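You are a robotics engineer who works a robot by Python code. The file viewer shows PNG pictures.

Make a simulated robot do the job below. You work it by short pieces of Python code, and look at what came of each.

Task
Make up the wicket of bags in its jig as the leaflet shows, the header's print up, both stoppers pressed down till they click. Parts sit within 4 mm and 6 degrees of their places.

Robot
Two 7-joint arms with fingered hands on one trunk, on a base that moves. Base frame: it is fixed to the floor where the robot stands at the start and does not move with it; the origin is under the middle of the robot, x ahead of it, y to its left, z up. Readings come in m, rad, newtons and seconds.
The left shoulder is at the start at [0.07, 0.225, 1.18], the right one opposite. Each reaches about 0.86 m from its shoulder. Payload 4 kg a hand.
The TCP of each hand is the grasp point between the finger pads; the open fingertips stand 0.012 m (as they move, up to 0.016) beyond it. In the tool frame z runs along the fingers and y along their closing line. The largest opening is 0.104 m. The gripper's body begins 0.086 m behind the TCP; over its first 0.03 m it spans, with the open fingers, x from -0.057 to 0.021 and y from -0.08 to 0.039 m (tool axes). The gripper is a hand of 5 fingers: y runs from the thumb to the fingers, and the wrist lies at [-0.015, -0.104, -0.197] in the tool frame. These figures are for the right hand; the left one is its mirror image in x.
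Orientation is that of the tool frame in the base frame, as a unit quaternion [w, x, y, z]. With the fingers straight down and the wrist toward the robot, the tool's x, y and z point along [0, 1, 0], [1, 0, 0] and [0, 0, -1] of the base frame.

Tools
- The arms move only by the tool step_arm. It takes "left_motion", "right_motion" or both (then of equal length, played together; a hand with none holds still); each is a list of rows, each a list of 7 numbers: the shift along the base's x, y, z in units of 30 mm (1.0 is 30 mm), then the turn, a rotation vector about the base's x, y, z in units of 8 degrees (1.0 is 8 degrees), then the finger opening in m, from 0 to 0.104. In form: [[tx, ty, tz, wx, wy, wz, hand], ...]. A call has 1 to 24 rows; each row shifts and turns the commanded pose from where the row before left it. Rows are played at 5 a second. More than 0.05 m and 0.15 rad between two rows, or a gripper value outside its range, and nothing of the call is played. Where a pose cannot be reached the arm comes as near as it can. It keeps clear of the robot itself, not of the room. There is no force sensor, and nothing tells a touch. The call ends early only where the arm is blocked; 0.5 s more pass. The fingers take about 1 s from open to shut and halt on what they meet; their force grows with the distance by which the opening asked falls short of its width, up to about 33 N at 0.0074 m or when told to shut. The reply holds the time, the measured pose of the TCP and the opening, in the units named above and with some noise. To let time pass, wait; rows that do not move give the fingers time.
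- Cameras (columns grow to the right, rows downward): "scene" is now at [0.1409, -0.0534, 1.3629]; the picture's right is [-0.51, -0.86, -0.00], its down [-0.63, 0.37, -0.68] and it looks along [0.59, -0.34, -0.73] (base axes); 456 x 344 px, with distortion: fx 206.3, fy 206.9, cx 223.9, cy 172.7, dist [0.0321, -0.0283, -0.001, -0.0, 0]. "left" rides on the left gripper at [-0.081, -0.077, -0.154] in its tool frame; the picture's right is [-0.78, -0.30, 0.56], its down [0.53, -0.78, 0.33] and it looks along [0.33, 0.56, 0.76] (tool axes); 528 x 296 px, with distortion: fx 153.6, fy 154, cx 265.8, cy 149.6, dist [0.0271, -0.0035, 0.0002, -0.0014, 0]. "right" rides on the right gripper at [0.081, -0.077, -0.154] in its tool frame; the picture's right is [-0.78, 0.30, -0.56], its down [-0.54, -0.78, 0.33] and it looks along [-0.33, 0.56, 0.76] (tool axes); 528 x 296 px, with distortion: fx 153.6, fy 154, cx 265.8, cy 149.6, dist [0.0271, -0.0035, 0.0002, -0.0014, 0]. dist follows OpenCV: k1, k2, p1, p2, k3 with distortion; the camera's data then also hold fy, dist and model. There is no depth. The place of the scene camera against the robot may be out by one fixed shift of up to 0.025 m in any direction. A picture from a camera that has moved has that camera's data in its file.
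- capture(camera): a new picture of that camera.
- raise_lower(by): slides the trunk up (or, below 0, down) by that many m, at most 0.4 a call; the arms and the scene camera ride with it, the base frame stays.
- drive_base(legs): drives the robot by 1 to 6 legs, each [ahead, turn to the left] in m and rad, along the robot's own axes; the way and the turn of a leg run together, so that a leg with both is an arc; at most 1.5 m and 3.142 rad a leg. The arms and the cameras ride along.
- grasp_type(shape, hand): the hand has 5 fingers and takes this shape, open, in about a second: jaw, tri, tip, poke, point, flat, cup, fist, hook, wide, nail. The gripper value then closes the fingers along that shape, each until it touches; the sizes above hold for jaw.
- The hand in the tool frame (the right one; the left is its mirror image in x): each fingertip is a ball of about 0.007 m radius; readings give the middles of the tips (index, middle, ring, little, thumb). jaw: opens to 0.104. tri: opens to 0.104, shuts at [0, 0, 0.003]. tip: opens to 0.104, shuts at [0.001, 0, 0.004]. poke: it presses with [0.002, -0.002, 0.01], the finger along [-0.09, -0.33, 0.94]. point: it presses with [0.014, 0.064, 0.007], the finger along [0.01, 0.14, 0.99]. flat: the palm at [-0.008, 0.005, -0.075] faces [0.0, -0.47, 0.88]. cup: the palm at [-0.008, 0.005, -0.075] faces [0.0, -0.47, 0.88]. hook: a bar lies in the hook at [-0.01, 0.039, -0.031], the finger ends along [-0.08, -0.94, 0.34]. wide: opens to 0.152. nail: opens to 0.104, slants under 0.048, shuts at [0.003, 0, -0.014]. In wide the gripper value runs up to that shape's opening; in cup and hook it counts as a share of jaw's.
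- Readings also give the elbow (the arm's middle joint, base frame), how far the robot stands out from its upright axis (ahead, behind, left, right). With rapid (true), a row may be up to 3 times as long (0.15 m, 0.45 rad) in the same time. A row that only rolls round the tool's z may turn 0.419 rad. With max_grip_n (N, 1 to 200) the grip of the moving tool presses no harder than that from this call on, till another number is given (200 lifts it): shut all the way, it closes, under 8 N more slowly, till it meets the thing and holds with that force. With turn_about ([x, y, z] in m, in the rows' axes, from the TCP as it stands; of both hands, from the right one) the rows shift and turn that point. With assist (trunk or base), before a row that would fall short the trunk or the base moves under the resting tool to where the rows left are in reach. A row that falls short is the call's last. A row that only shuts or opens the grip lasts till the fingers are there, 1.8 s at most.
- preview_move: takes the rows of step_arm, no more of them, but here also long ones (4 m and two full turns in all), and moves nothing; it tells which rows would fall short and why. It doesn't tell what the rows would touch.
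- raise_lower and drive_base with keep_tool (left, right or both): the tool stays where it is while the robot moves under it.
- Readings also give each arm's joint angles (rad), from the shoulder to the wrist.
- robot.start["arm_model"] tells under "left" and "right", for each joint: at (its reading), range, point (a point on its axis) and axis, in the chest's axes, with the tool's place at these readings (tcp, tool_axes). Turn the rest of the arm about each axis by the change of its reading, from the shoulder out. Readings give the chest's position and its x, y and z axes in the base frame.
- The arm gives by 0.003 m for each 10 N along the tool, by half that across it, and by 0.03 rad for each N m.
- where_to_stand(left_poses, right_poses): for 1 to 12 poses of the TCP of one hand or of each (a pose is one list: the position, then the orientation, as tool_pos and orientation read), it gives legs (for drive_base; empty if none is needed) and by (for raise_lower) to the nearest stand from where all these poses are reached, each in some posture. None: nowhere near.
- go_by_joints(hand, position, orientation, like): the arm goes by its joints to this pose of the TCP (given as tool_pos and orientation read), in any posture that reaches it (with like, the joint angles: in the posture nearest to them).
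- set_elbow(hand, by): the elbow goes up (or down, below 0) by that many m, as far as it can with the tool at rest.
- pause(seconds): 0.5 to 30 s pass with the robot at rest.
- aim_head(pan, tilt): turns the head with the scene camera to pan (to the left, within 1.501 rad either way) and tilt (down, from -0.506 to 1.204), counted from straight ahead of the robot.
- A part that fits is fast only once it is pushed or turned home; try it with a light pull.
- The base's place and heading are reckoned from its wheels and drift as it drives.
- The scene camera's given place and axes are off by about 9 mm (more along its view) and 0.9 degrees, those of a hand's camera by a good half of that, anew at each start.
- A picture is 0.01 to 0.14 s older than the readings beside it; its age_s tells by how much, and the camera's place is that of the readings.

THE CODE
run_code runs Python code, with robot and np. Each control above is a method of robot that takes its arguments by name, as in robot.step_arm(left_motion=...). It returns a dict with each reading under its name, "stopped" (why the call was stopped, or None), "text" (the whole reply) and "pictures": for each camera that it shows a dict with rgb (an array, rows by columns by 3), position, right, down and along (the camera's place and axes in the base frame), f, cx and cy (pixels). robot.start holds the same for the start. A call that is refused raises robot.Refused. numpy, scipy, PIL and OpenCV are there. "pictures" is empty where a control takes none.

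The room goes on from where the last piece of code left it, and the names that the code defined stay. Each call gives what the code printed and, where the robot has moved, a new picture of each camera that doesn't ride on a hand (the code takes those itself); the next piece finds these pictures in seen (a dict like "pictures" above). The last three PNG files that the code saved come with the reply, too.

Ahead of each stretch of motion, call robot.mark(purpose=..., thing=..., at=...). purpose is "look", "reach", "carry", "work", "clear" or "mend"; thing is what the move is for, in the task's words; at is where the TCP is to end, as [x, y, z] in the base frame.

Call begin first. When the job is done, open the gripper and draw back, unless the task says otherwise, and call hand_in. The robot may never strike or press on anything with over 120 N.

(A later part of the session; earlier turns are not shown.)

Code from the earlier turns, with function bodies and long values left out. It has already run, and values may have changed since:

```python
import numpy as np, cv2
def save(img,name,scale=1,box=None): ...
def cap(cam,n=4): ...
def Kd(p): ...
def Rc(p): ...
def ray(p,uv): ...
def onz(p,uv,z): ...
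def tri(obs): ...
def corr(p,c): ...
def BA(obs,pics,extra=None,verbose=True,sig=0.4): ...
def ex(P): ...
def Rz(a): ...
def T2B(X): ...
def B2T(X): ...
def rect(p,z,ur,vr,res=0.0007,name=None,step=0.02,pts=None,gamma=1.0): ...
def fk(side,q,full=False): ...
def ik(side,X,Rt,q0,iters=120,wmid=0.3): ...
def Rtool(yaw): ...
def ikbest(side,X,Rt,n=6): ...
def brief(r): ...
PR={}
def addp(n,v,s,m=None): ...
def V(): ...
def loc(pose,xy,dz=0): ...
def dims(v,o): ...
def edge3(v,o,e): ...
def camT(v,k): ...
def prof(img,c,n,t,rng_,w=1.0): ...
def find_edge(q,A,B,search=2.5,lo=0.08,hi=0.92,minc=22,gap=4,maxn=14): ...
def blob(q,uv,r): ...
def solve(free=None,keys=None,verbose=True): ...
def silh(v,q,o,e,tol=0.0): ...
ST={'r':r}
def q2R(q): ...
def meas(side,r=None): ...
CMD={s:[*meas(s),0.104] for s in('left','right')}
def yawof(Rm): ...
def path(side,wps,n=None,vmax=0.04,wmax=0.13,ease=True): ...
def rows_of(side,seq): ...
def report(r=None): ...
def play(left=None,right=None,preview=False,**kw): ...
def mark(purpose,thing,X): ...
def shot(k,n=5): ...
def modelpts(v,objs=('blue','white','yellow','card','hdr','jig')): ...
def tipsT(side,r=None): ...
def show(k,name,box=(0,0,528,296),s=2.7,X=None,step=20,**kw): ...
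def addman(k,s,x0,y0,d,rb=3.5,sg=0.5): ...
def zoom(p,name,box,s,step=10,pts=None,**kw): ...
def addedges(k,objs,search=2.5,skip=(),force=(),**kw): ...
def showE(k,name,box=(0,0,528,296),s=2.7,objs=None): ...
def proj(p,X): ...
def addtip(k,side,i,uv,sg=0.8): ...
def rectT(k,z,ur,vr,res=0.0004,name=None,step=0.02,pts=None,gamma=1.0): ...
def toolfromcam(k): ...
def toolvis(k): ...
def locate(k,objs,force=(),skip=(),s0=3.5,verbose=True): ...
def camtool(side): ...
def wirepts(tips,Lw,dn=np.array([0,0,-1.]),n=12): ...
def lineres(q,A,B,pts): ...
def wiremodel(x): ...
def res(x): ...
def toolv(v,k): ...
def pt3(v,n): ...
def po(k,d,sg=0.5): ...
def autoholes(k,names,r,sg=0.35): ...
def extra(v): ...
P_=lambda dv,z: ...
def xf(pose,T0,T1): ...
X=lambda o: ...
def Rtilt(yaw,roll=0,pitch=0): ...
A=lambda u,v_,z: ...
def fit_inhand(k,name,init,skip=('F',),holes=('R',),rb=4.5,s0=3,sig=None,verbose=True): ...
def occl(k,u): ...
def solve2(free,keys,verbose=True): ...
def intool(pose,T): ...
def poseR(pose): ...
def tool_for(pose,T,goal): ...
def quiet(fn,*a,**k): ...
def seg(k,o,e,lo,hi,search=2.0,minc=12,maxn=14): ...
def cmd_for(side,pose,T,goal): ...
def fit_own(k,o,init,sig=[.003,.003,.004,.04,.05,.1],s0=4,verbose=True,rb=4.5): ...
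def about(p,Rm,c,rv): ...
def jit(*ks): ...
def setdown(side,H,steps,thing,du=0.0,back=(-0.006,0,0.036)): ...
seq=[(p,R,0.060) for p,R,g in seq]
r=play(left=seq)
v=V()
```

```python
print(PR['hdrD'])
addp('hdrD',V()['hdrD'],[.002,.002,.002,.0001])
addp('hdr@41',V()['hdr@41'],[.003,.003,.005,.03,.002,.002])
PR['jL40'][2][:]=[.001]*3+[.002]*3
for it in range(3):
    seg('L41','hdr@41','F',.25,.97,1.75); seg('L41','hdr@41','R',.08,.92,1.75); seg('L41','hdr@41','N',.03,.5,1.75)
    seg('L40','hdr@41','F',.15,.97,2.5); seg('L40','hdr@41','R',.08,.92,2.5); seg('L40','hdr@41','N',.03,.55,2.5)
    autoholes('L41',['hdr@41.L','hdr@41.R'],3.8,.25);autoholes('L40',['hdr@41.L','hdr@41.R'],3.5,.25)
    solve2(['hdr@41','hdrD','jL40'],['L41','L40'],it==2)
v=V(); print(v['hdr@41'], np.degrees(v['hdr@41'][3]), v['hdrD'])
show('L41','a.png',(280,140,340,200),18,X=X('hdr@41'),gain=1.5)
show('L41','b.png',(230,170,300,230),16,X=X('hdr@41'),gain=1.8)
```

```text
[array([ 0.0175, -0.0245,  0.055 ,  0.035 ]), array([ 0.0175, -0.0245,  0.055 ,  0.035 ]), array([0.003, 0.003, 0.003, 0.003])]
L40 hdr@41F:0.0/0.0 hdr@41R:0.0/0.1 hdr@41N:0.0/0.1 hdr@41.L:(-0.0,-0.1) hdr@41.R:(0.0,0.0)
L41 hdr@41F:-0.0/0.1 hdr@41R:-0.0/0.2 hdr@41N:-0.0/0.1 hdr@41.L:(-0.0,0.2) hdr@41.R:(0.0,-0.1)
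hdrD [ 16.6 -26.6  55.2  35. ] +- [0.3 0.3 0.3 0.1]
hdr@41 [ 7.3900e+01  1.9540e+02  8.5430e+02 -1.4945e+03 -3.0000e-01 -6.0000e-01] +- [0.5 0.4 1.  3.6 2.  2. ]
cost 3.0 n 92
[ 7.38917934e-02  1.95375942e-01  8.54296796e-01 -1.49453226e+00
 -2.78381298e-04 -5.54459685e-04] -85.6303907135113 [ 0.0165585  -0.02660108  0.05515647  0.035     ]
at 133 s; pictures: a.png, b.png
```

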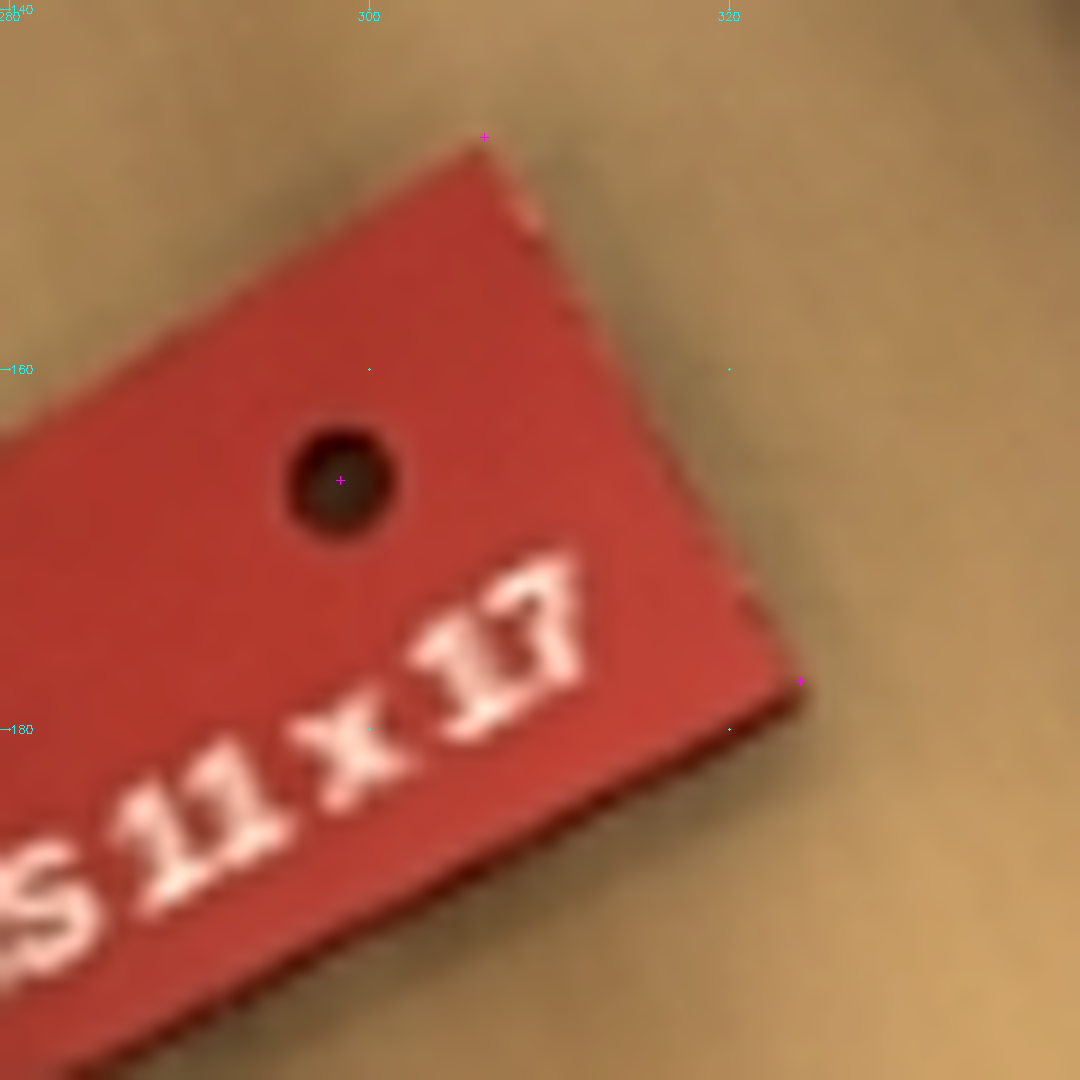

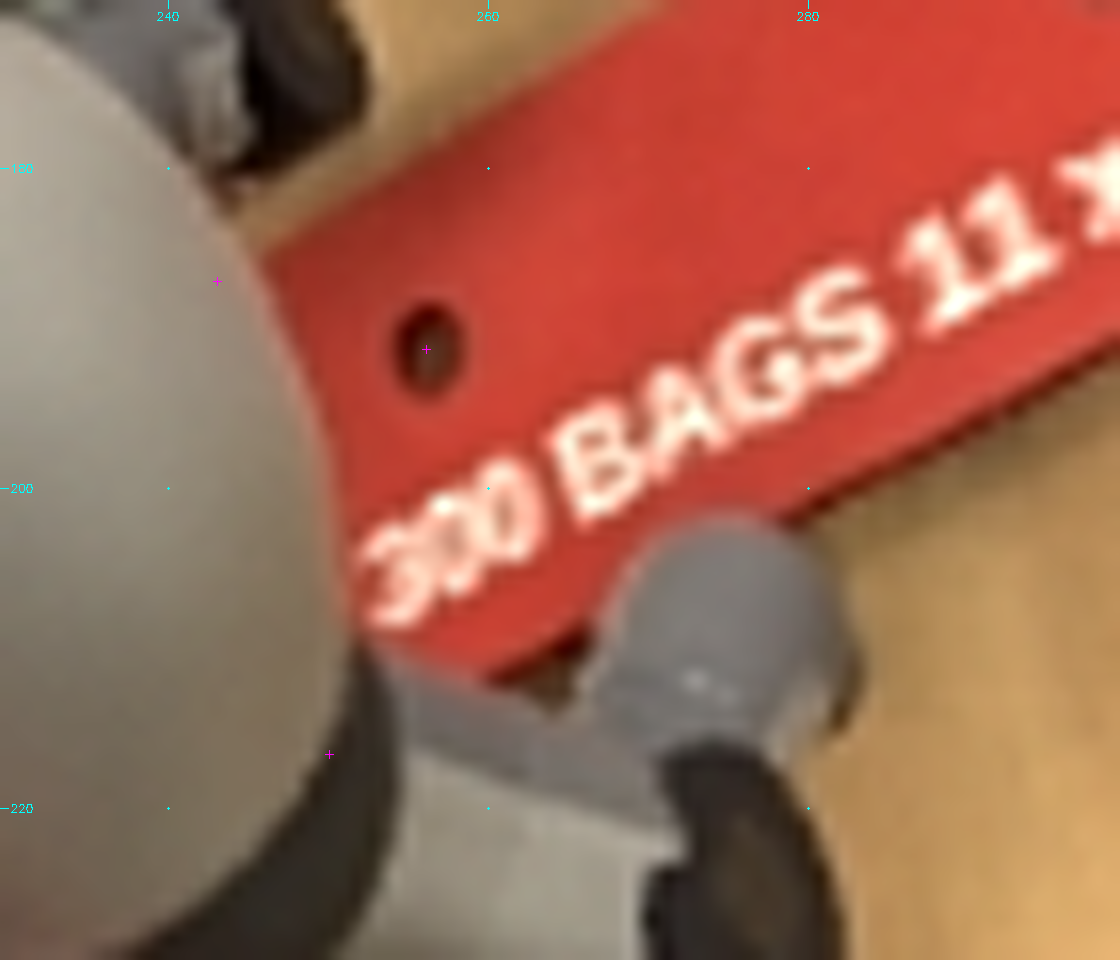

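```python
seq=path('left',[(A(.0754,.2016,.857),None,0.054)],n=3)
r=play(left=seq)
print(r['left_fingertips']); print(np.round(tipsT('left')*1000,1))
shot('L42'); show('L42','a.png',(210,120,350,240),8,X=X('hdr@41')+list(tipsT('left')))
```

```text
t 133.8 stopped None chest z 1.1803
  left [ 73.7 200.5 857.6] [-8.568e+01  2.300e-01 -3.000e-02] err [-1.7 -1.1  0.6] [0.22 0.05 0.02] w 0.0546 q [0.979, 0.522, -1.011, 1.421, 1.491, -1.244, -0.822]
  right [  75.5 -226.6  906.6] [69.9  0.   0. ] err [1.5 1.4 1.6] [ 0.   0.  -0.1] w 0.0317 q [0.778, 0.871, -0.487, 1.339, 1.559, -1.506, -1.045]
[[-0.0012, 0.0275, -0.0089], [0.0088, -0.0037, -0.0489], [0.025, -0.0072, -0.0571], [0.0359, -0.0074, -0.0627], [0.0009, -0.0288, -0.0101]]
[[ 74.6 172.9 866.4]
 [ 82.2 204.6 906.5]
 [ 98.1 209.3 914.7]
 [109.  210.3 920.3]
 [ 72.4 229.2 867.8]]
at 134 s; pictures: scene, a.png
```

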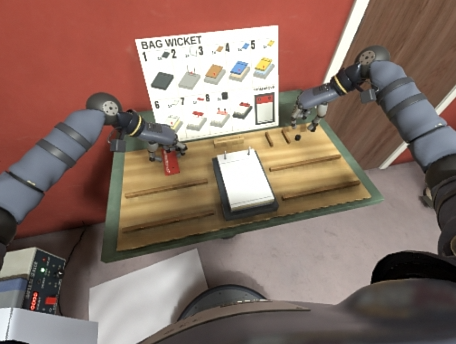

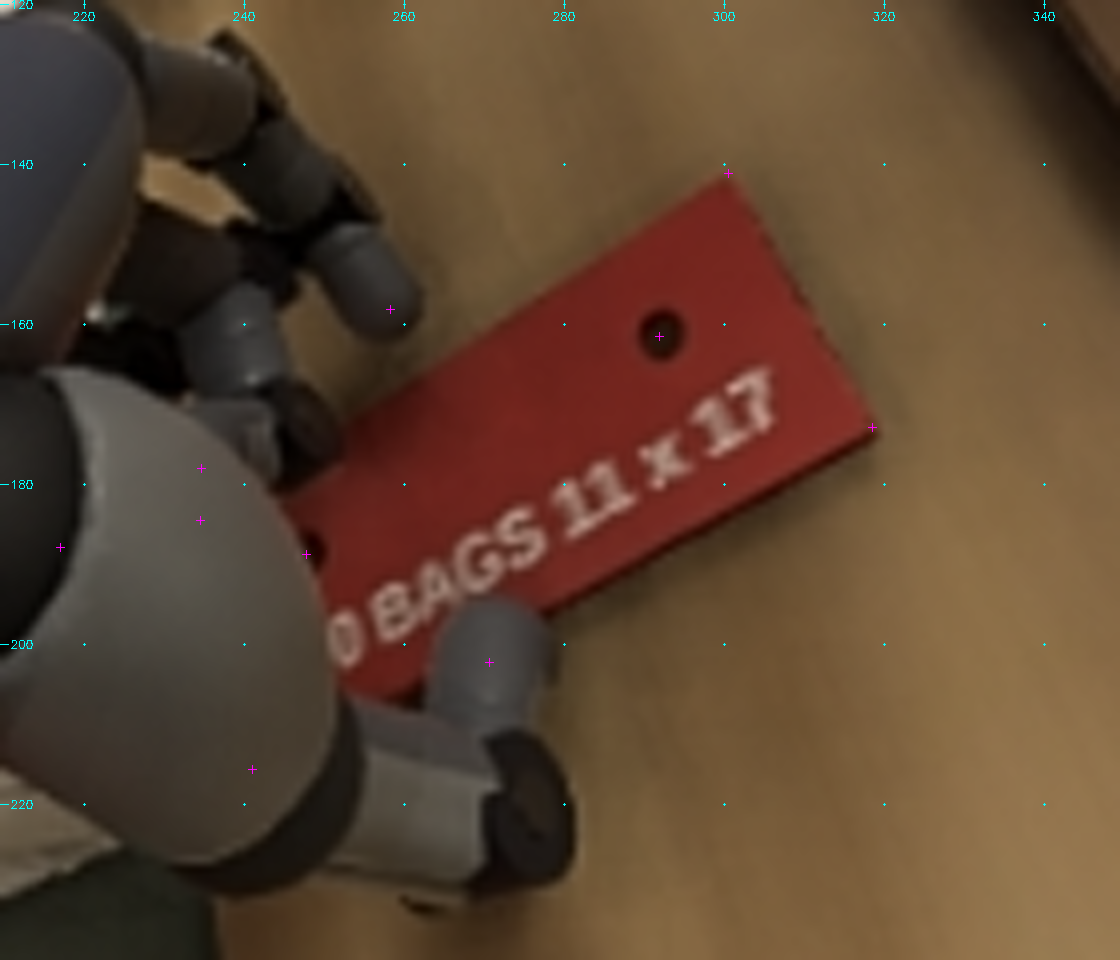

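```python
seq=path('left',[(A(.0754,.2012,.8500),None,0.054)],n=2)
r=play(left=seq)
print(r['left_fingertips']); print(np.round(tipsT('left')*1000,1))
shot('L43'); show('L43','a.png',(210,120,350,240),8,X=X('hdr@41')+list(tipsT('left')))
```

```text
t 134.7 stopped None chest z 1.1803
  left [ 73.  200.4 850.6] [-8.568e+01  3.600e-01  7.000e-02] err [-2.4 -0.8  0.6] [ 0.36 -0.04  0.02] w 0.0537 q [0.967, 0.522, -1.014, 1.415, 1.485, -1.236, -0.831]
  right [  75.5 -226.6  906.6] [69.9  0.   0. ] err [1.5 1.4 1.6] [ 0.   0.  -0.1] w 0.0317 q [0.778, 0.871, -0.487, 1.339, 1.559, -1.506, -1.045]
[[0.0002, 0.0339, -0.0085], [0.0095, -0.0034, -0.0474], [0.0253, -0.0072, -0.0561], [0.0362, -0.0076, -0.0619], [-0.0015, -0.0343, -0.0108]]
[[ 75.7 166.6 858.9]
 [ 82.2 204.2 898. ]
 [ 97.6 209.2 906.8]
 [108.5 210.3 912.6]
 [ 68.9 234.5 861.6]]
at 135 s; pictures: scene, a.png
```

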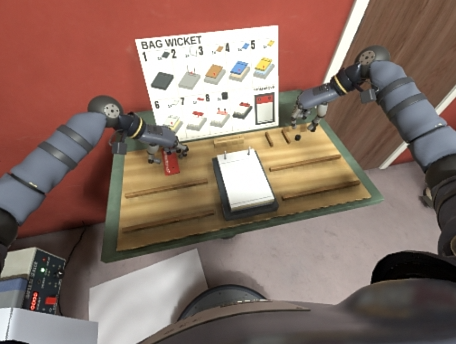

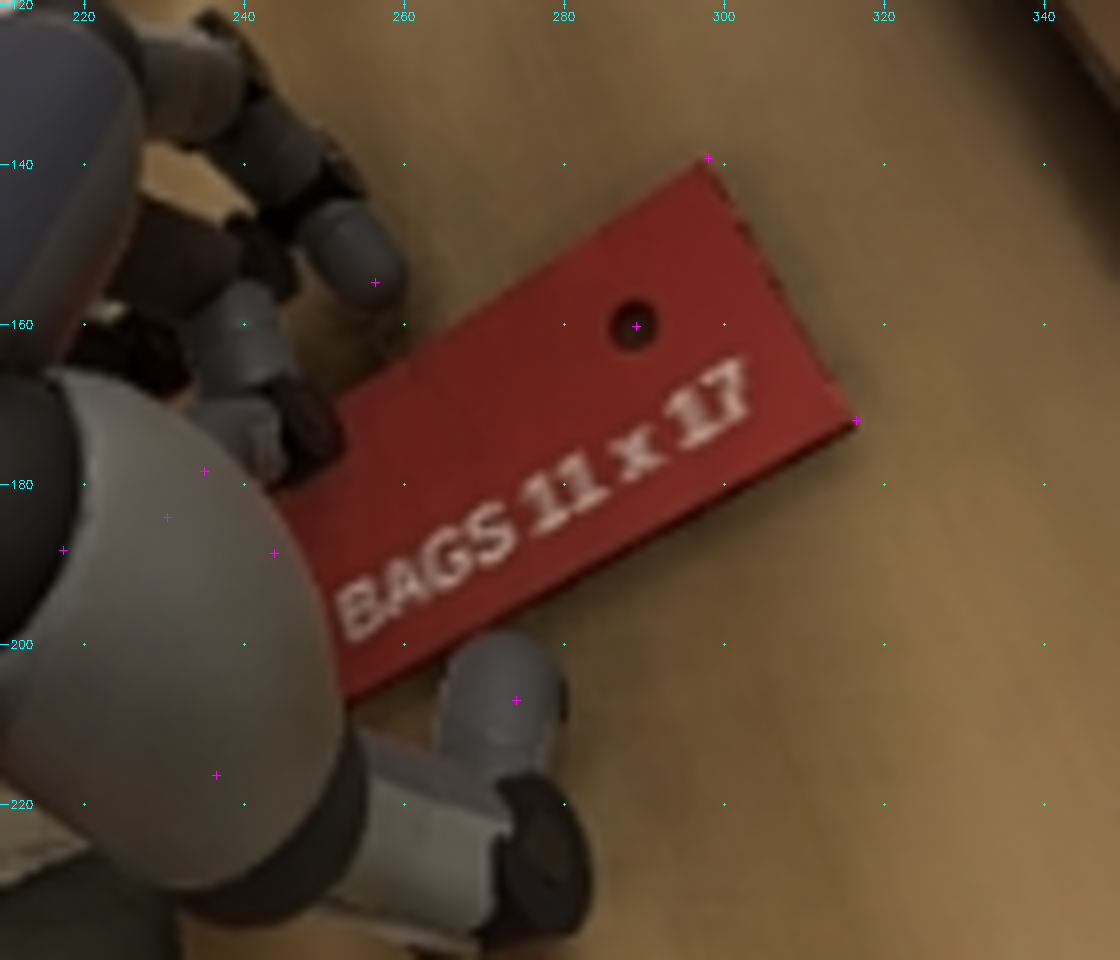

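```python
p0=A(.0762,.2012,.8472); R0=CMD['left'][1]
r=play(left=[(p0,R0,0.054)])
print(r['left_fingertips']); print(np.round(tipsT('left')*1000,1))
```

```text
t 135.2 stopped None chest z 1.1803
  left [ 74.7 199.9 848.8] [-8.568e+01  2.300e-01 -3.000e-02] err [-1.5 -1.3  1.6] [0.22 0.05 0.02] w 0.0535 q [0.965, 0.517, -1.014, 1.405, 1.485, -1.232, -0.838]
  right [  75.5 -226.6  906.6] [69.9  0.   0. ] err [1.5 1.4 1.6] [ 0.   0.  -0.1] w 0.0317 q [0.778, 0.871, -0.487, 1.339, 1.559, -1.506, -1.045]
[[0.0002, 0.0339, -0.0085], [0.0095, -0.0034, -0.0474], [0.0253, -0.0072, -0.0561], [0.0362, -0.0076, -0.0619], [-0.0015, -0.0343, -0.0108]]
[[ 77.5 166.1 857.2]
 [ 84.  203.8 896.2]
 [ 99.5 208.7 904.9]
 [110.3 209.9 910.7]
 [ 70.7 233.9 859.7]]
at 135 s; pictures: scene
```

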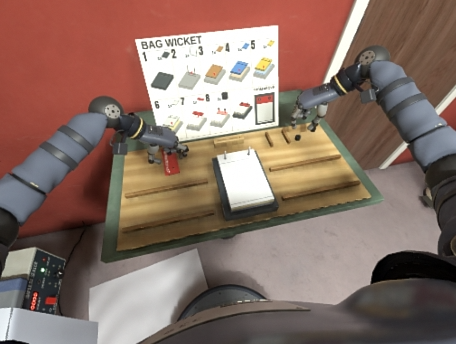

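```python
p0=A(.0762,.2014,.8457)
r=play(left=[(p0,R0,0.0),(p0,R0,0.0)],max_grip_n=5)
print(r['left_fingertips']); print(np.round(tipsT('left')*1000,1))
shot('L44'); show('L44','a.png',(210,120,350,240),8,X=X('hdr@41')+list(tipsT('left')))
```

```text
t 136.1 stopped None chest z 1.1803
  left [ 75.9 200.7 846.5] [-8.568e+01  2.300e-01 -3.000e-02] err [-0.3 -0.7  0.8] [0.22 0.05 0.02] w 0.038 q [0.963, 0.518, -1.014, 1.403, 1.485, -1.23, -0.841]
  right [  75.5 -226.8  906.6] [69.9  0.   0. ] err [1.5 1.2 1.6] [ 0.   0.  -0.1] w 0.0317 q [0.778, 0.871, -0.487, 1.339, 1.559, -1.506, -1.045]
[[-0.003, 0.0242, -0.0128], [0.0095, -0.0034, -0.0474], [0.0253, -0.0072, -0.0561], [0.0362, -0.0076, -0.0619], [-0.001, -0.0257, -0.0156]]
[[ 74.8 176.3 859.2]
 [ 85.2 204.6 893.9]
 [100.7 209.6 902.6]
 [111.5 210.8 908.4]
 [ 73.  226.2 862.2]]
at 138 s; pictures: scene, a.png
```

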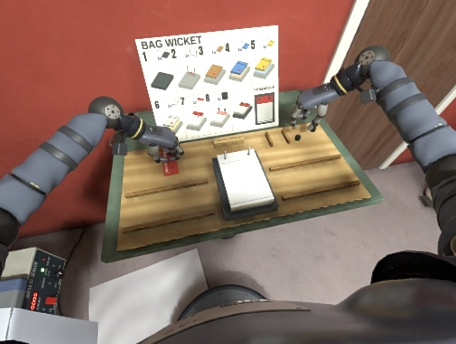

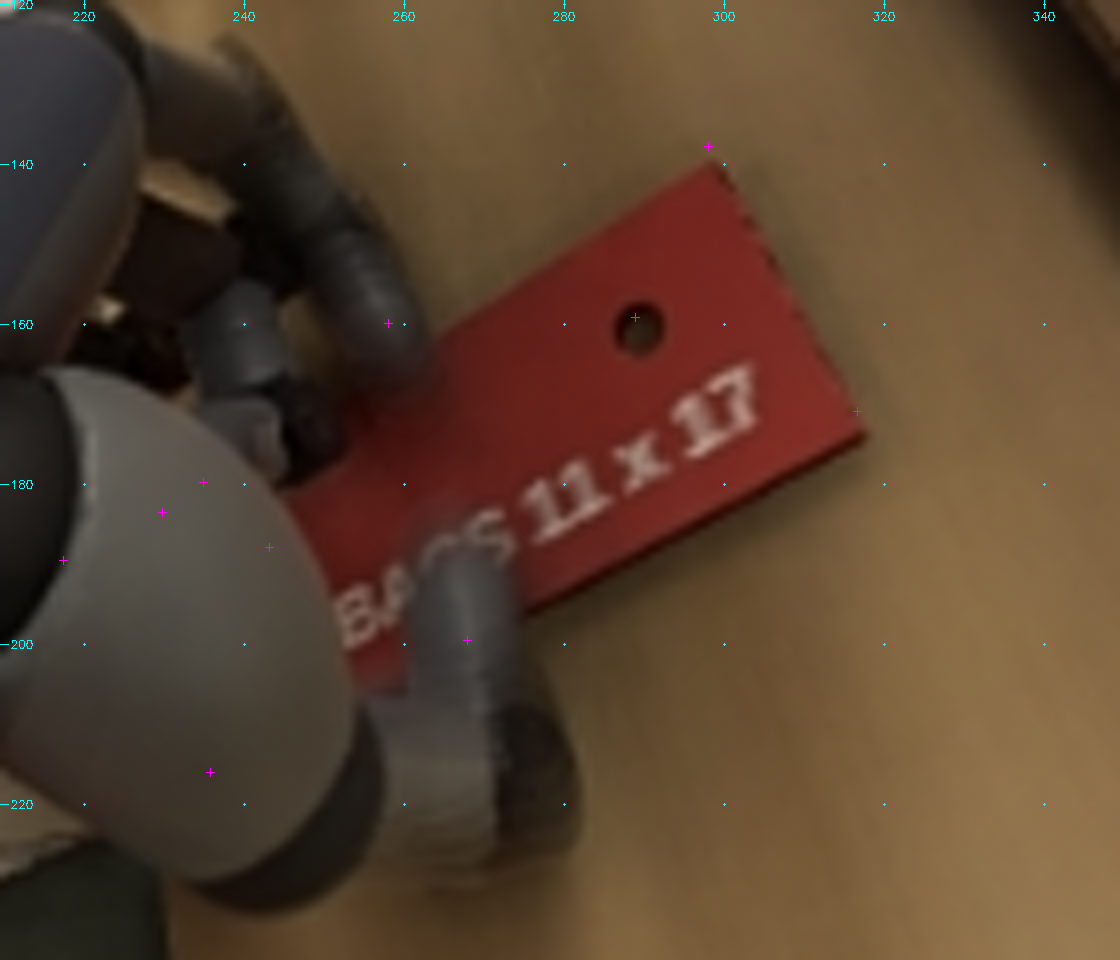

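```python
def rd():
    r=robot.capture(camera='left'); 
    if 'left_fingertips' in r: ST['r']=r
    return r
r=rd(); print([k for k in r.keys()])
if 'left_fingertips' in r:
    report(r); print(r['left_fingertips']); print(np.round(tipsT('left')*1000,1))
shot('L45'); show('L45','a.png',(210,120,350,240),8,X=X('hdr@41')+list(tipsT('left')))
```

```text
['stopped', 'text', 'taken', 'pictures']
at 138 s; pictures: a.png
```

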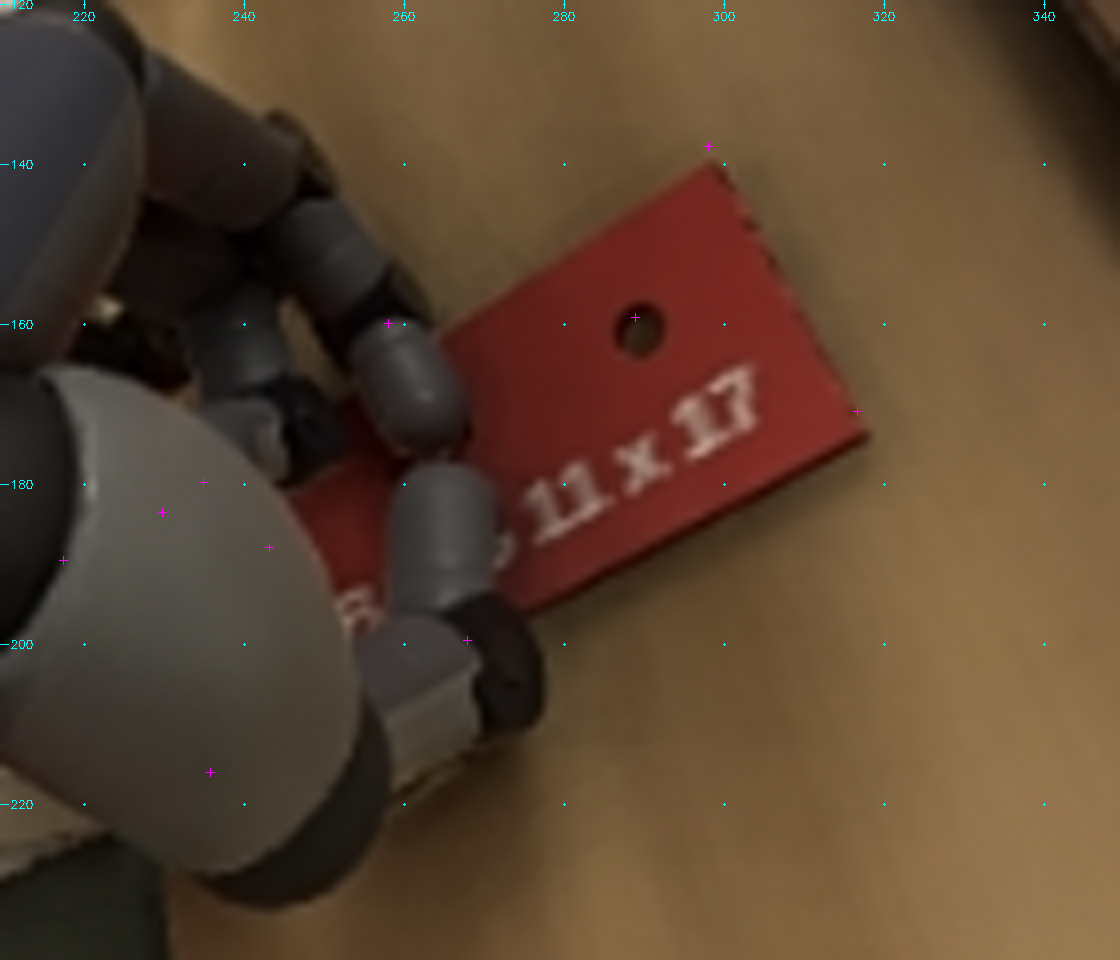

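```python
def fit_hdr(k,o,init,sig=[.003,.003,.004,.03,.003,.003],F=(.62,.97),N=(.03,.42),holes=('R',),rb=4.2,free=()):
    addp(o,np.r_[init,0,0][:6],sig)
    for it in range(3):
        s_=3.5 if it==0 else 1.75
        seg(k,o,'F',*F,s_); seg(k,o,'R',.08,.92,s_); seg(k,o,'N',*N,s_)
        autoholes(k,[o+'.'+h for h in holes],rb,.25)
        solve2([o]+list(free),[k],it==2)
    v=V(); T=toolv(v,k); print('tool',np.round(T[0]*1000,1),'hdr centre in tool',np.round((loc(v[o],[(-.005,0)])[0]-T[0])@T[1]*1000,1),'yaw',np.degrees(v[o][3]))
h0=V()['hdr@41']
fit_hdr('L42','hdr@42',h0,F=(.4,.97),N=(.03,.45))
fit_hdr('L43','hdr@43',h0,F=(.4,.97),N=(.03,.45))
fit_hdr('L45','hdr@45',h0)
showE('L45','a.png',(220,130,340,230),10)
```

```text
L42 hdr@42F:0.0/0.1 hdr@42R:-0.1/0.2 hdr@42N:-0.0/0.0 hdr@42.R:(0.0,-0.0)
hdr@42 [ 7.3100e+01  1.9580e+02  8.5520e+02 -1.4928e+03 -2.0000e-01 -6.0000e-01] +- [0.2 0.4 0.9 6.5 3.  3. ]
cost 1.3 n 43
tool [ 73.  200.2 859.3] hdr centre in tool [-0.3 -0.5  4. ] yaw -85.5321197205671
L43 hdr@43F:0.0/0.1 hdr@43R:-0.0/0.2 hdr@43N:0.0/0.0 hdr@43.R:(0.2,-0.0)
hdr@43 [ 7.400e+01  1.950e+02  8.545e+02 -1.495e+03 -1.000e-01 -4.000e-01] +- [0.2 0.4 0.9 6.2 3.  3. ]
cost 1.3 n 43
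tool [ 73.1 199.4 851.2] hdr centre in tool [ 0.6 -0.6 -3.3] yaw -85.65485824168438
L45 hdr@45F:0.0/0.1 hdr@45R:-0.1/0.2 hdr@45N:-0.0/0.1 hdr@45.R:(0.2,-0.0)
hdr@45 [ 7.340e+01  1.974e+02  8.554e+02 -1.505e+03 -1.000e-01 -5.000e-01] +- [0.2 0.4 0.8 7.3 3.  3. ]
cost 2.0 n 40
tool [ 74.2 199.5 848.8] hdr centre in tool [-0.9 -3.  -6.6] yaw -86.23188872892385
at 138 s; pictures: a.png
```

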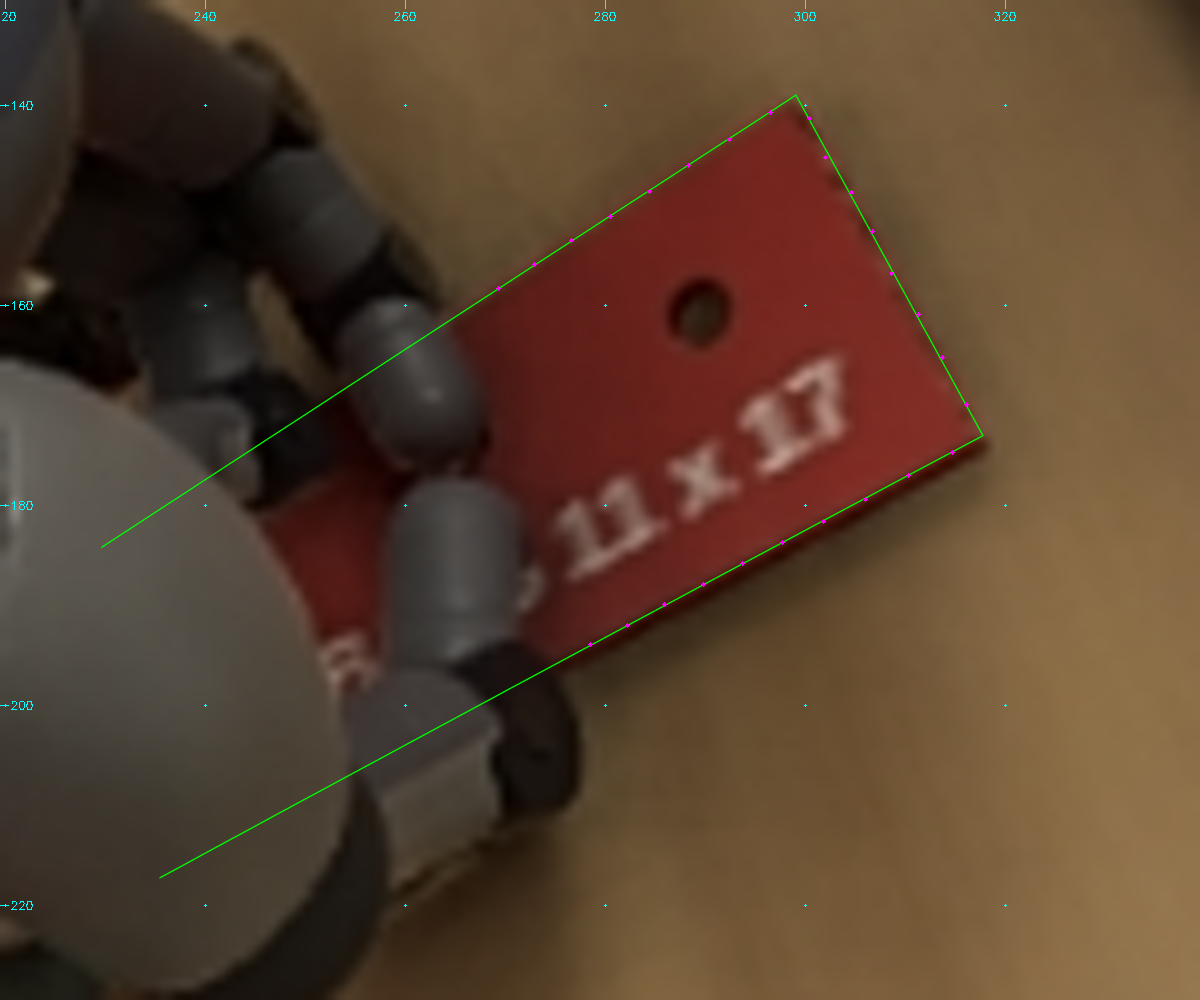

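```python
mark('mend','header',A(.0755,.2035,.842))
R1=Rtilt(-86.0,-1.5,0)
p1=A(.0756,.2036,.8490)
r=play(left=[(A(.076,.202,.8485),R1,0.02),(p1,R1,0.048),(p1,R1,0.048),(p1,R1,0.048)],max_grip_n=200)
print(r['left_fingertips']); print(np.round(tipsT('left')*1000,1))
import time; time.sleep(0.5)
shot('L46'); show('L46','a.png',(210,120,350,240),8,X=X('hdr@45')+list(tipsT('left')))
```

```text
t 138.9 stopped None chest z 1.1803
  left [ 74.  202.1 850.1] [-8.626e+01 -1.270e+00  5.000e-02] err [-1.6 -1.5  1.1] [ 0.24 -0.14 -0.26] w 0.0474 q [0.955, 0.529, -0.998, 1.41, 1.506, -1.227, -0.866]
  right [  75.5 -226.6  906.6] [69.9  0.   0. ] err [1.5 1.4 1.6] [ 0.   0.  -0.1] w 0.0317 q [0.778, 0.871, -0.487, 1.339, 1.559, -1.506, -1.045]
[[-0.0017, 0.0312, -0.0137], [0.0095, -0.0034, -0.0474], [0.0252, -0.0069, -0.0549], [0.0373, -0.0082, -0.0608], [-0.0013, -0.0308, -0.0139]]
[[ 74.3 171.1 864.5]
 [ 83.2 207.1 897.4]
 [ 98.6 211.8 904.9]
 [110.6 214.  910.7]
 [ 70.7 233.  863.3]]
at 139 s; pictures: scene, a.png
```

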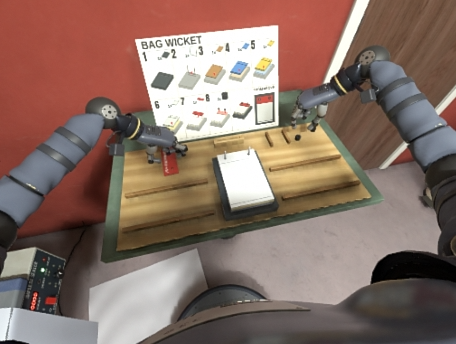

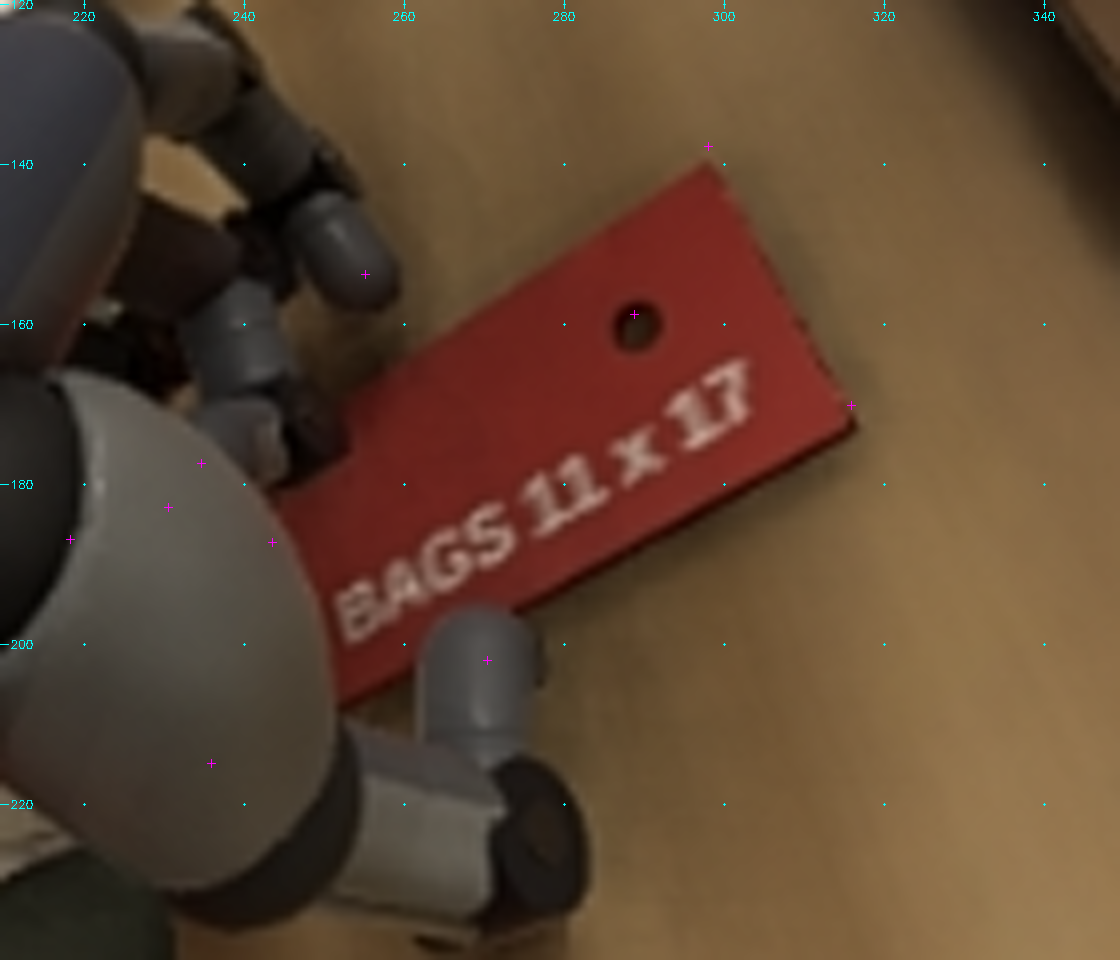

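```python
fit_hdr('L46','hdr@46',V()['hdr@45'],F=(.45,.97),N=(.03,.42))
```

```text
L46 hdr@46F:0.0/0.1 hdr@46R:0.0/0.1 hdr@46N:-0.0/0.1 hdr@46.R:(0.1,0.0)
hdr@46 [ 7.3600e+01  1.9930e+02  8.5560e+02 -1.5055e+03  1.0000e-01 -6.0000e-01] +- [0.2 0.5 0.8 6.6 3.  3. ]
cost 1.0 n 42
tool [ 73.2 202.8 851.4] hdr centre in tool [ 0.1 -1.4 -4.2] yaw -86.25655209619669
at 139 s; pictures: none, as the robot has not moved
```

```python
R1=Rtilt(-86.0,-0.6,0)
p1=A(.0752,.2050,.8414)
r=play(left=[(A(.0753,.2050,.8450),R1,0.048),(p1,R1,0.048)])
print(r['left_fingertips']); print(np.round(tipsT('left')*1000,1))
shot('L47'); fit_hdr('L47','hdr@47',V()['hdr@46'],F=(.45,.97),N=(.03,.42))
show('L47','a.png',(210,120,350,240),8,X=X('hdr@47')+list(tipsT('left')))
```

```text
t 139.5 stopped None chest z 1.1803
  left [ 73.7 202.6 844.1] [-86.26  -0.67   0.2 ] err [-1.5 -2.4  2.7] [-0.05 -0.25 -0.26] w 0.0484 q [0.949, 0.524, -1.004, 1.4, 1.497, -1.222, -0.873]
  right [  75.4 -226.7  906.6] [69.9  0.   0. ] err [1.4 1.3 1.6] [ 0.   0.  -0.1] w 0.0317 q [0.778, 0.871, -0.487, 1.339, 1.559, -1.506, -1.045]
[[-0.0017, 0.0312, -0.0137], [0.0095, -0.0034, -0.0474], [0.0252, -0.0069, -0.0549], [0.0373, -0.0082, -0.0608], [-0.0013, -0.0308, -0.0139]]
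[[ 74.  171.5 858.2]
 [ 82.8 207.1 891.5]
 [ 98.2 211.7 899. ]
 [110.1 213.9 904.9]
 [ 70.4 233.4 857.6]]
L47 hdr@47F:0.1/0.1 hdr@47R:-0.1/0.2 hdr@47N:0.0/0.0 hdr@47.R:(0.1,0.0)
hdr@47 [ 7.3700e+01  1.9850e+02  8.5500e+02 -1.5094e+03  3.0000e-01 -4.0000e-01] +- [0.2 0.4 0.8 6.9 3.  3. ]
cost 1.4 n 42
tool [ 74.1 202.4 844.6] hdr centre in tool [ -0.5  -0.9 -10.4] yaw -86.48057006587004
at 140 s; pictures: scene, a.png
```

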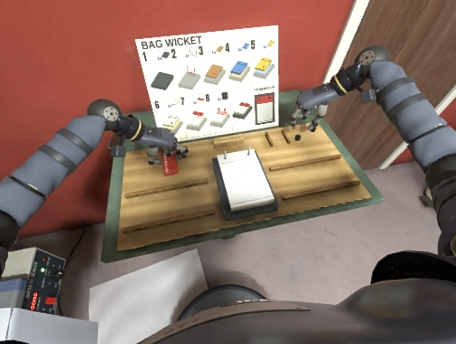

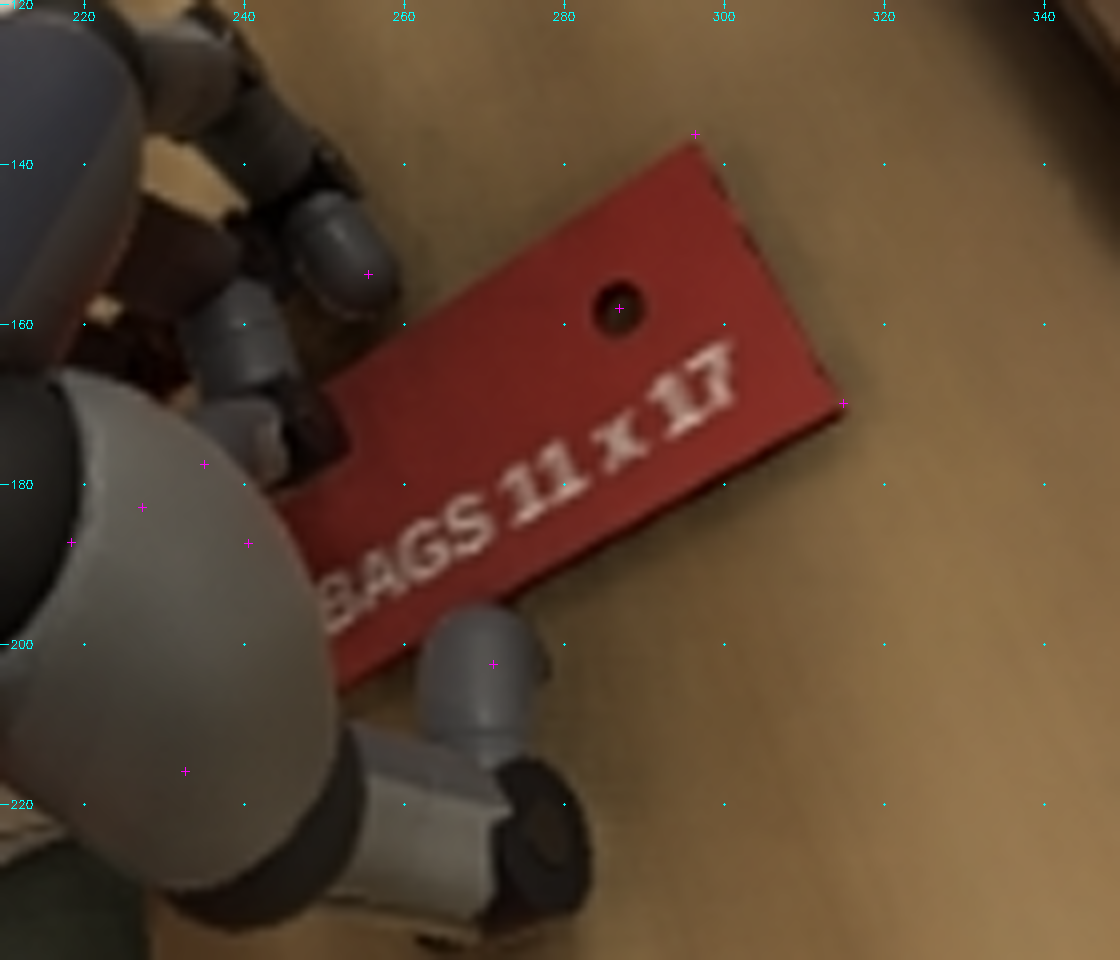

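```python
r=play(left=[(p1,R1,0.0)]*4,max_grip_n=5)
print(r['left_fingertips']); print(np.round(tipsT('left')*1000,1))
time.sleep(0.6)
shot('L48'); fit_hdr('L48','hdr@48',V()['hdr@47'],sig=[.003,.003,.004,.05,.05,.1],F=(.62,.97),N=(.03,.38))
show('L48','a.png',(210,120,350,240),8,X=X('hdr@48')+list(tipsT('left')))
```

```text
t 141.1 stopped None chest z 1.1803
  left [ 73.2 203.4 842.6] [-86.26  -0.67   0.2 ] err [-2.  -1.6  1.2] [-0.05 -0.25 -0.26] w 0.0403 q [0.948, 0.525, -1.004, 1.4, 1.497, -1.222, -0.874]
  right [  75.3 -226.7  906.7] [69.9  0.   0. ] err [1.3 1.3 1.7] [ 0.   0.  -0.1] w 0.0317 q [0.778, 0.871, -0.487, 1.339, 1.559, -1.506, -1.045]
[[-0.0008, 0.0262, -0.014], [0.0092, -0.0045, -0.0551], [0.0254, -0.0065, -0.063], [0.0362, -0.0065, -0.0679], [-0.0024, -0.0278, -0.0153]]
[[ 74.1 177.3 856.9]
 [ 81.9 209.1 897.7]
 [ 97.9 212.2 905.6]
 [108.6 213.  910.5]
 [ 69.  231.1 857.6]]
L48 hdr@48F:0.0/0.1 hdr@48R:-0.1/0.2 hdr@48N:-0.0/0.0 hdr@48.R:(-0.0,0.1)
hdr@48 [   71.9   197.    854.2 -1495.3     3.8    -2.2] +- [ 0.5  1.   1.9 10.7 23.9 28.4]
cost 2.1 n 38
tool [ 72.2 201.9 842.6] hdr centre in tool [ -0.6   0.1 -11.5] yaw -85.67287511921678
at 141 s; pictures: scene, a.png
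```

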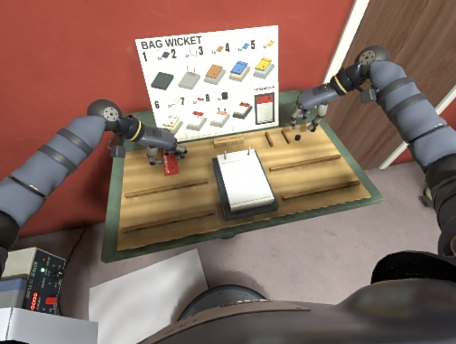

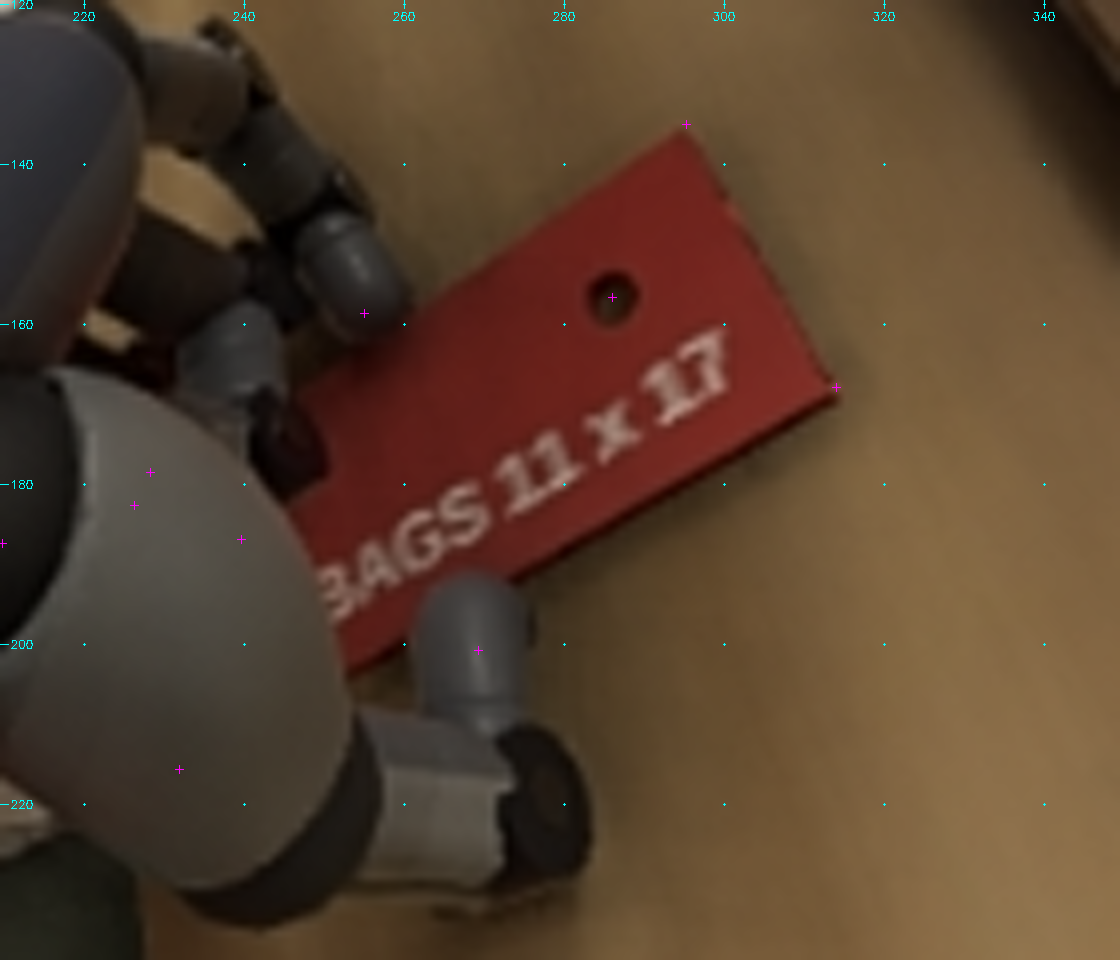

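```python
mark('carry','header',A(-.003,.002,.90))
seq=[(p1+np.array([0,0,z]),R1,0.0) for z in (.005,.013,.021,.029,.037)]
r=play(left=seq)
print(r['left_fingertips']); print(np.round(tipsT('left')*1000,1))
shot('L49'); v=V()
init=xf(v['hdr@48'],toolv(v,'L48'),toolv(v,'L49'))
show('L49','a.png',(210,120,350,240),8,X=list(loc(init,[(0,.035),(0,-.035),(.0166,-.055),(-.0266,-.055)]))+list(tipsT('left')))
```

```text
t 142.6 stopped None chest z 1.1802
  left [ 75.2 204.7 878.5] [-86.26  -0.67   0.2 ] err [ 0.  -0.3  0.1] [-0.05 -0.25 -0.26] w 0.0384 q [0.995, 0.538, -0.983, 1.443, 1.513, -1.276, -0.819]
  right [  75.5 -226.6  906.6] [69.9  0.   0. ] err [1.5 1.4 1.6] [ 0.   0.  -0.1] w 0.0317 q [0.778, 0.871, -0.487, 1.339, 1.559, -1.506, -1.045]
[[-0.0007, 0.026, -0.0136], [0.0093, -0.0024, -0.0573], [0.0256, -0.0055, -0.064], [0.0374, -0.0059, -0.0696], [-0.0006, -0.0271, -0.015]]
[[ 76.2 178.8 892.4]
 [ 84.1 208.3 935.8]
 [100.1 212.6 942.5]
 [111.9 213.8 948.2]
 [ 72.8 231.9 893.2]]
at 143 s; pictures: scene, a.png
```

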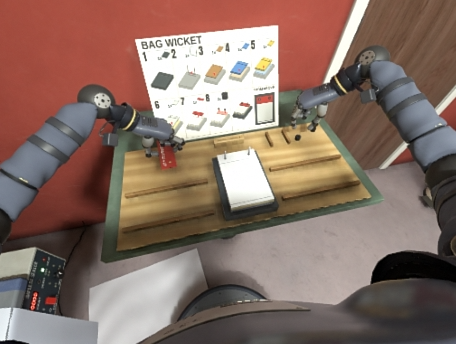

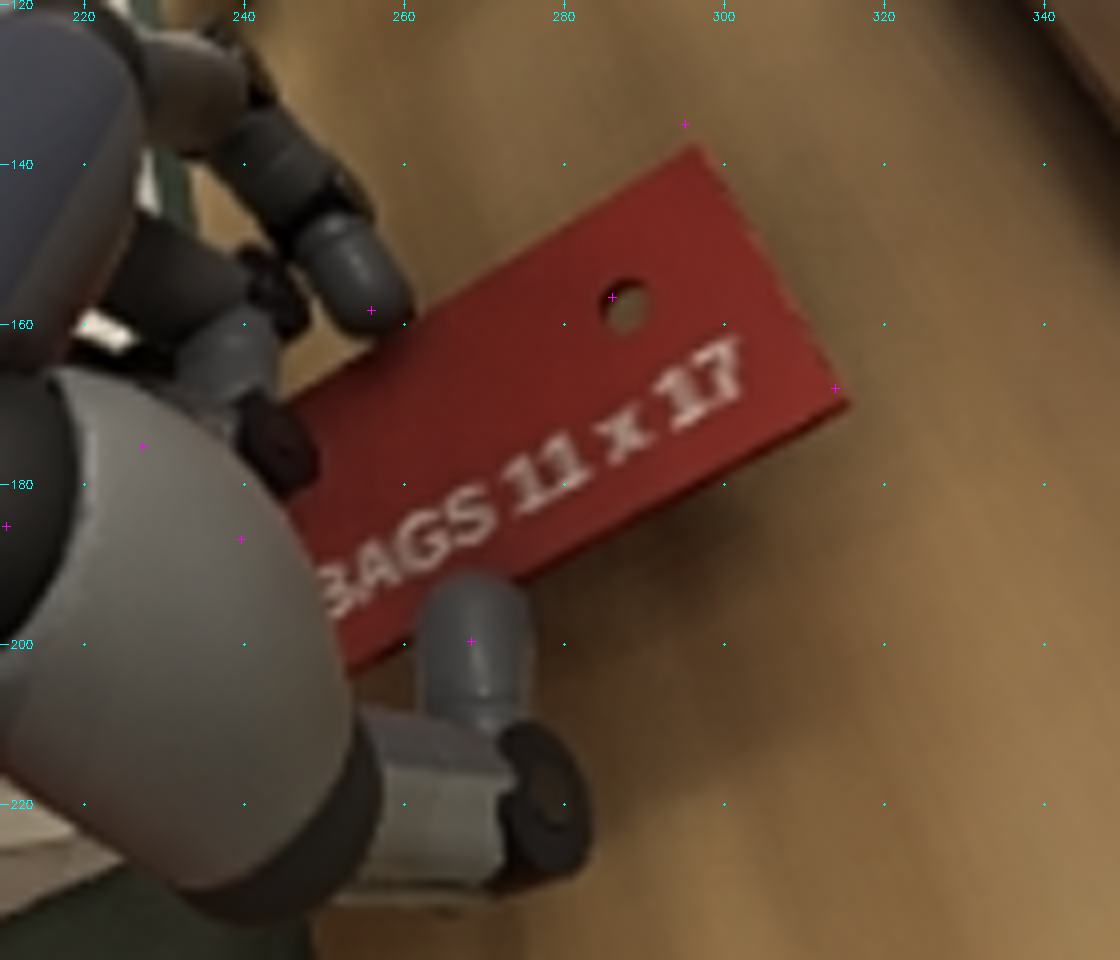

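```python
fit_hdr('L49','hdr@49',init,sig=[.001,.0015,.001,.05,.1,.05],F=(.62,.97),N=(.03,.38))
v=V(); T=toolv(v,'L49')
goal=np.array([.0024,.0024,.950,.006,0,0])
pc,Rcm=cmd_for('left',v['hdr@49'],T,goal); print(np.round(pc*1000,1),yawof(Rcm))
seq=path('left',[(A(.070,.195,.915),Rtilt(-80,-.6),None),(A(.035,.12,.96),Rtool(-45),None),(pc+[0,0,.005],Rcm,None)],wmax=0.11,vmax=0.03)
print(len(seq)); play(left=seq,preview=True)
play(left=path('left',[(pc+[0,0,-.04],Rcm,None)],n=1),preview=True)
```

```text
L49 hdr@49F:0.1/0.1 hdr@49R:-0.0/0.3 hdr@49N:0.0/0.5 hdr@49.R:(0.1,0.8)
hdr@49 [   74.    200.2   891.9 -1488.3    90.3    15.6] +- [ 0.3  0.5  0.9 12.3 28.5 19.5]
cost 7.4 n 38
tool [ 74.1 204.7 880.5] hdr centre in tool [ -0.4  -0.3 -11.5] yaw -85.27434179018165
[-8.000e-01  2.100e+00  9.365e+02] [-0.28 -1.55 -5.21]
15
every row is in reach
left fingertips at the last pose, as now bent (base frame): [[0.637, -0.311, 0.957], [0.614, -0.288, 0.998], [0.617, -0.271, 1.004], [0.62, -0.259, 1.008], [0.586, -0.293, 0.956]]
every row is in reach
left fingertips at the last pose, as now bent (base frame): [[0.637, -0.311, 0.912], [0.613, -0.288, 0.953], [0.617, -0.271, 0.958], [0.62, -0.259, 0.963], [0.586, -0.293, 0.911]]
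at 143 s; pictures: scene
```

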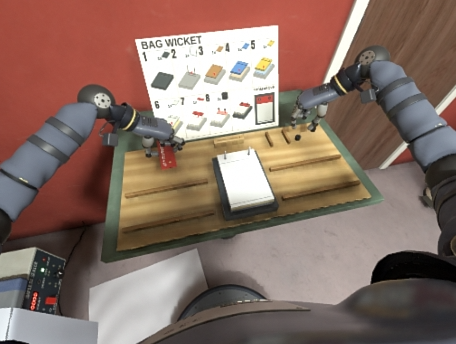

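```python
showE('L49','a.png',(240,125,325,215),12)
```

```text
at 143 s; pictures: a.png
```

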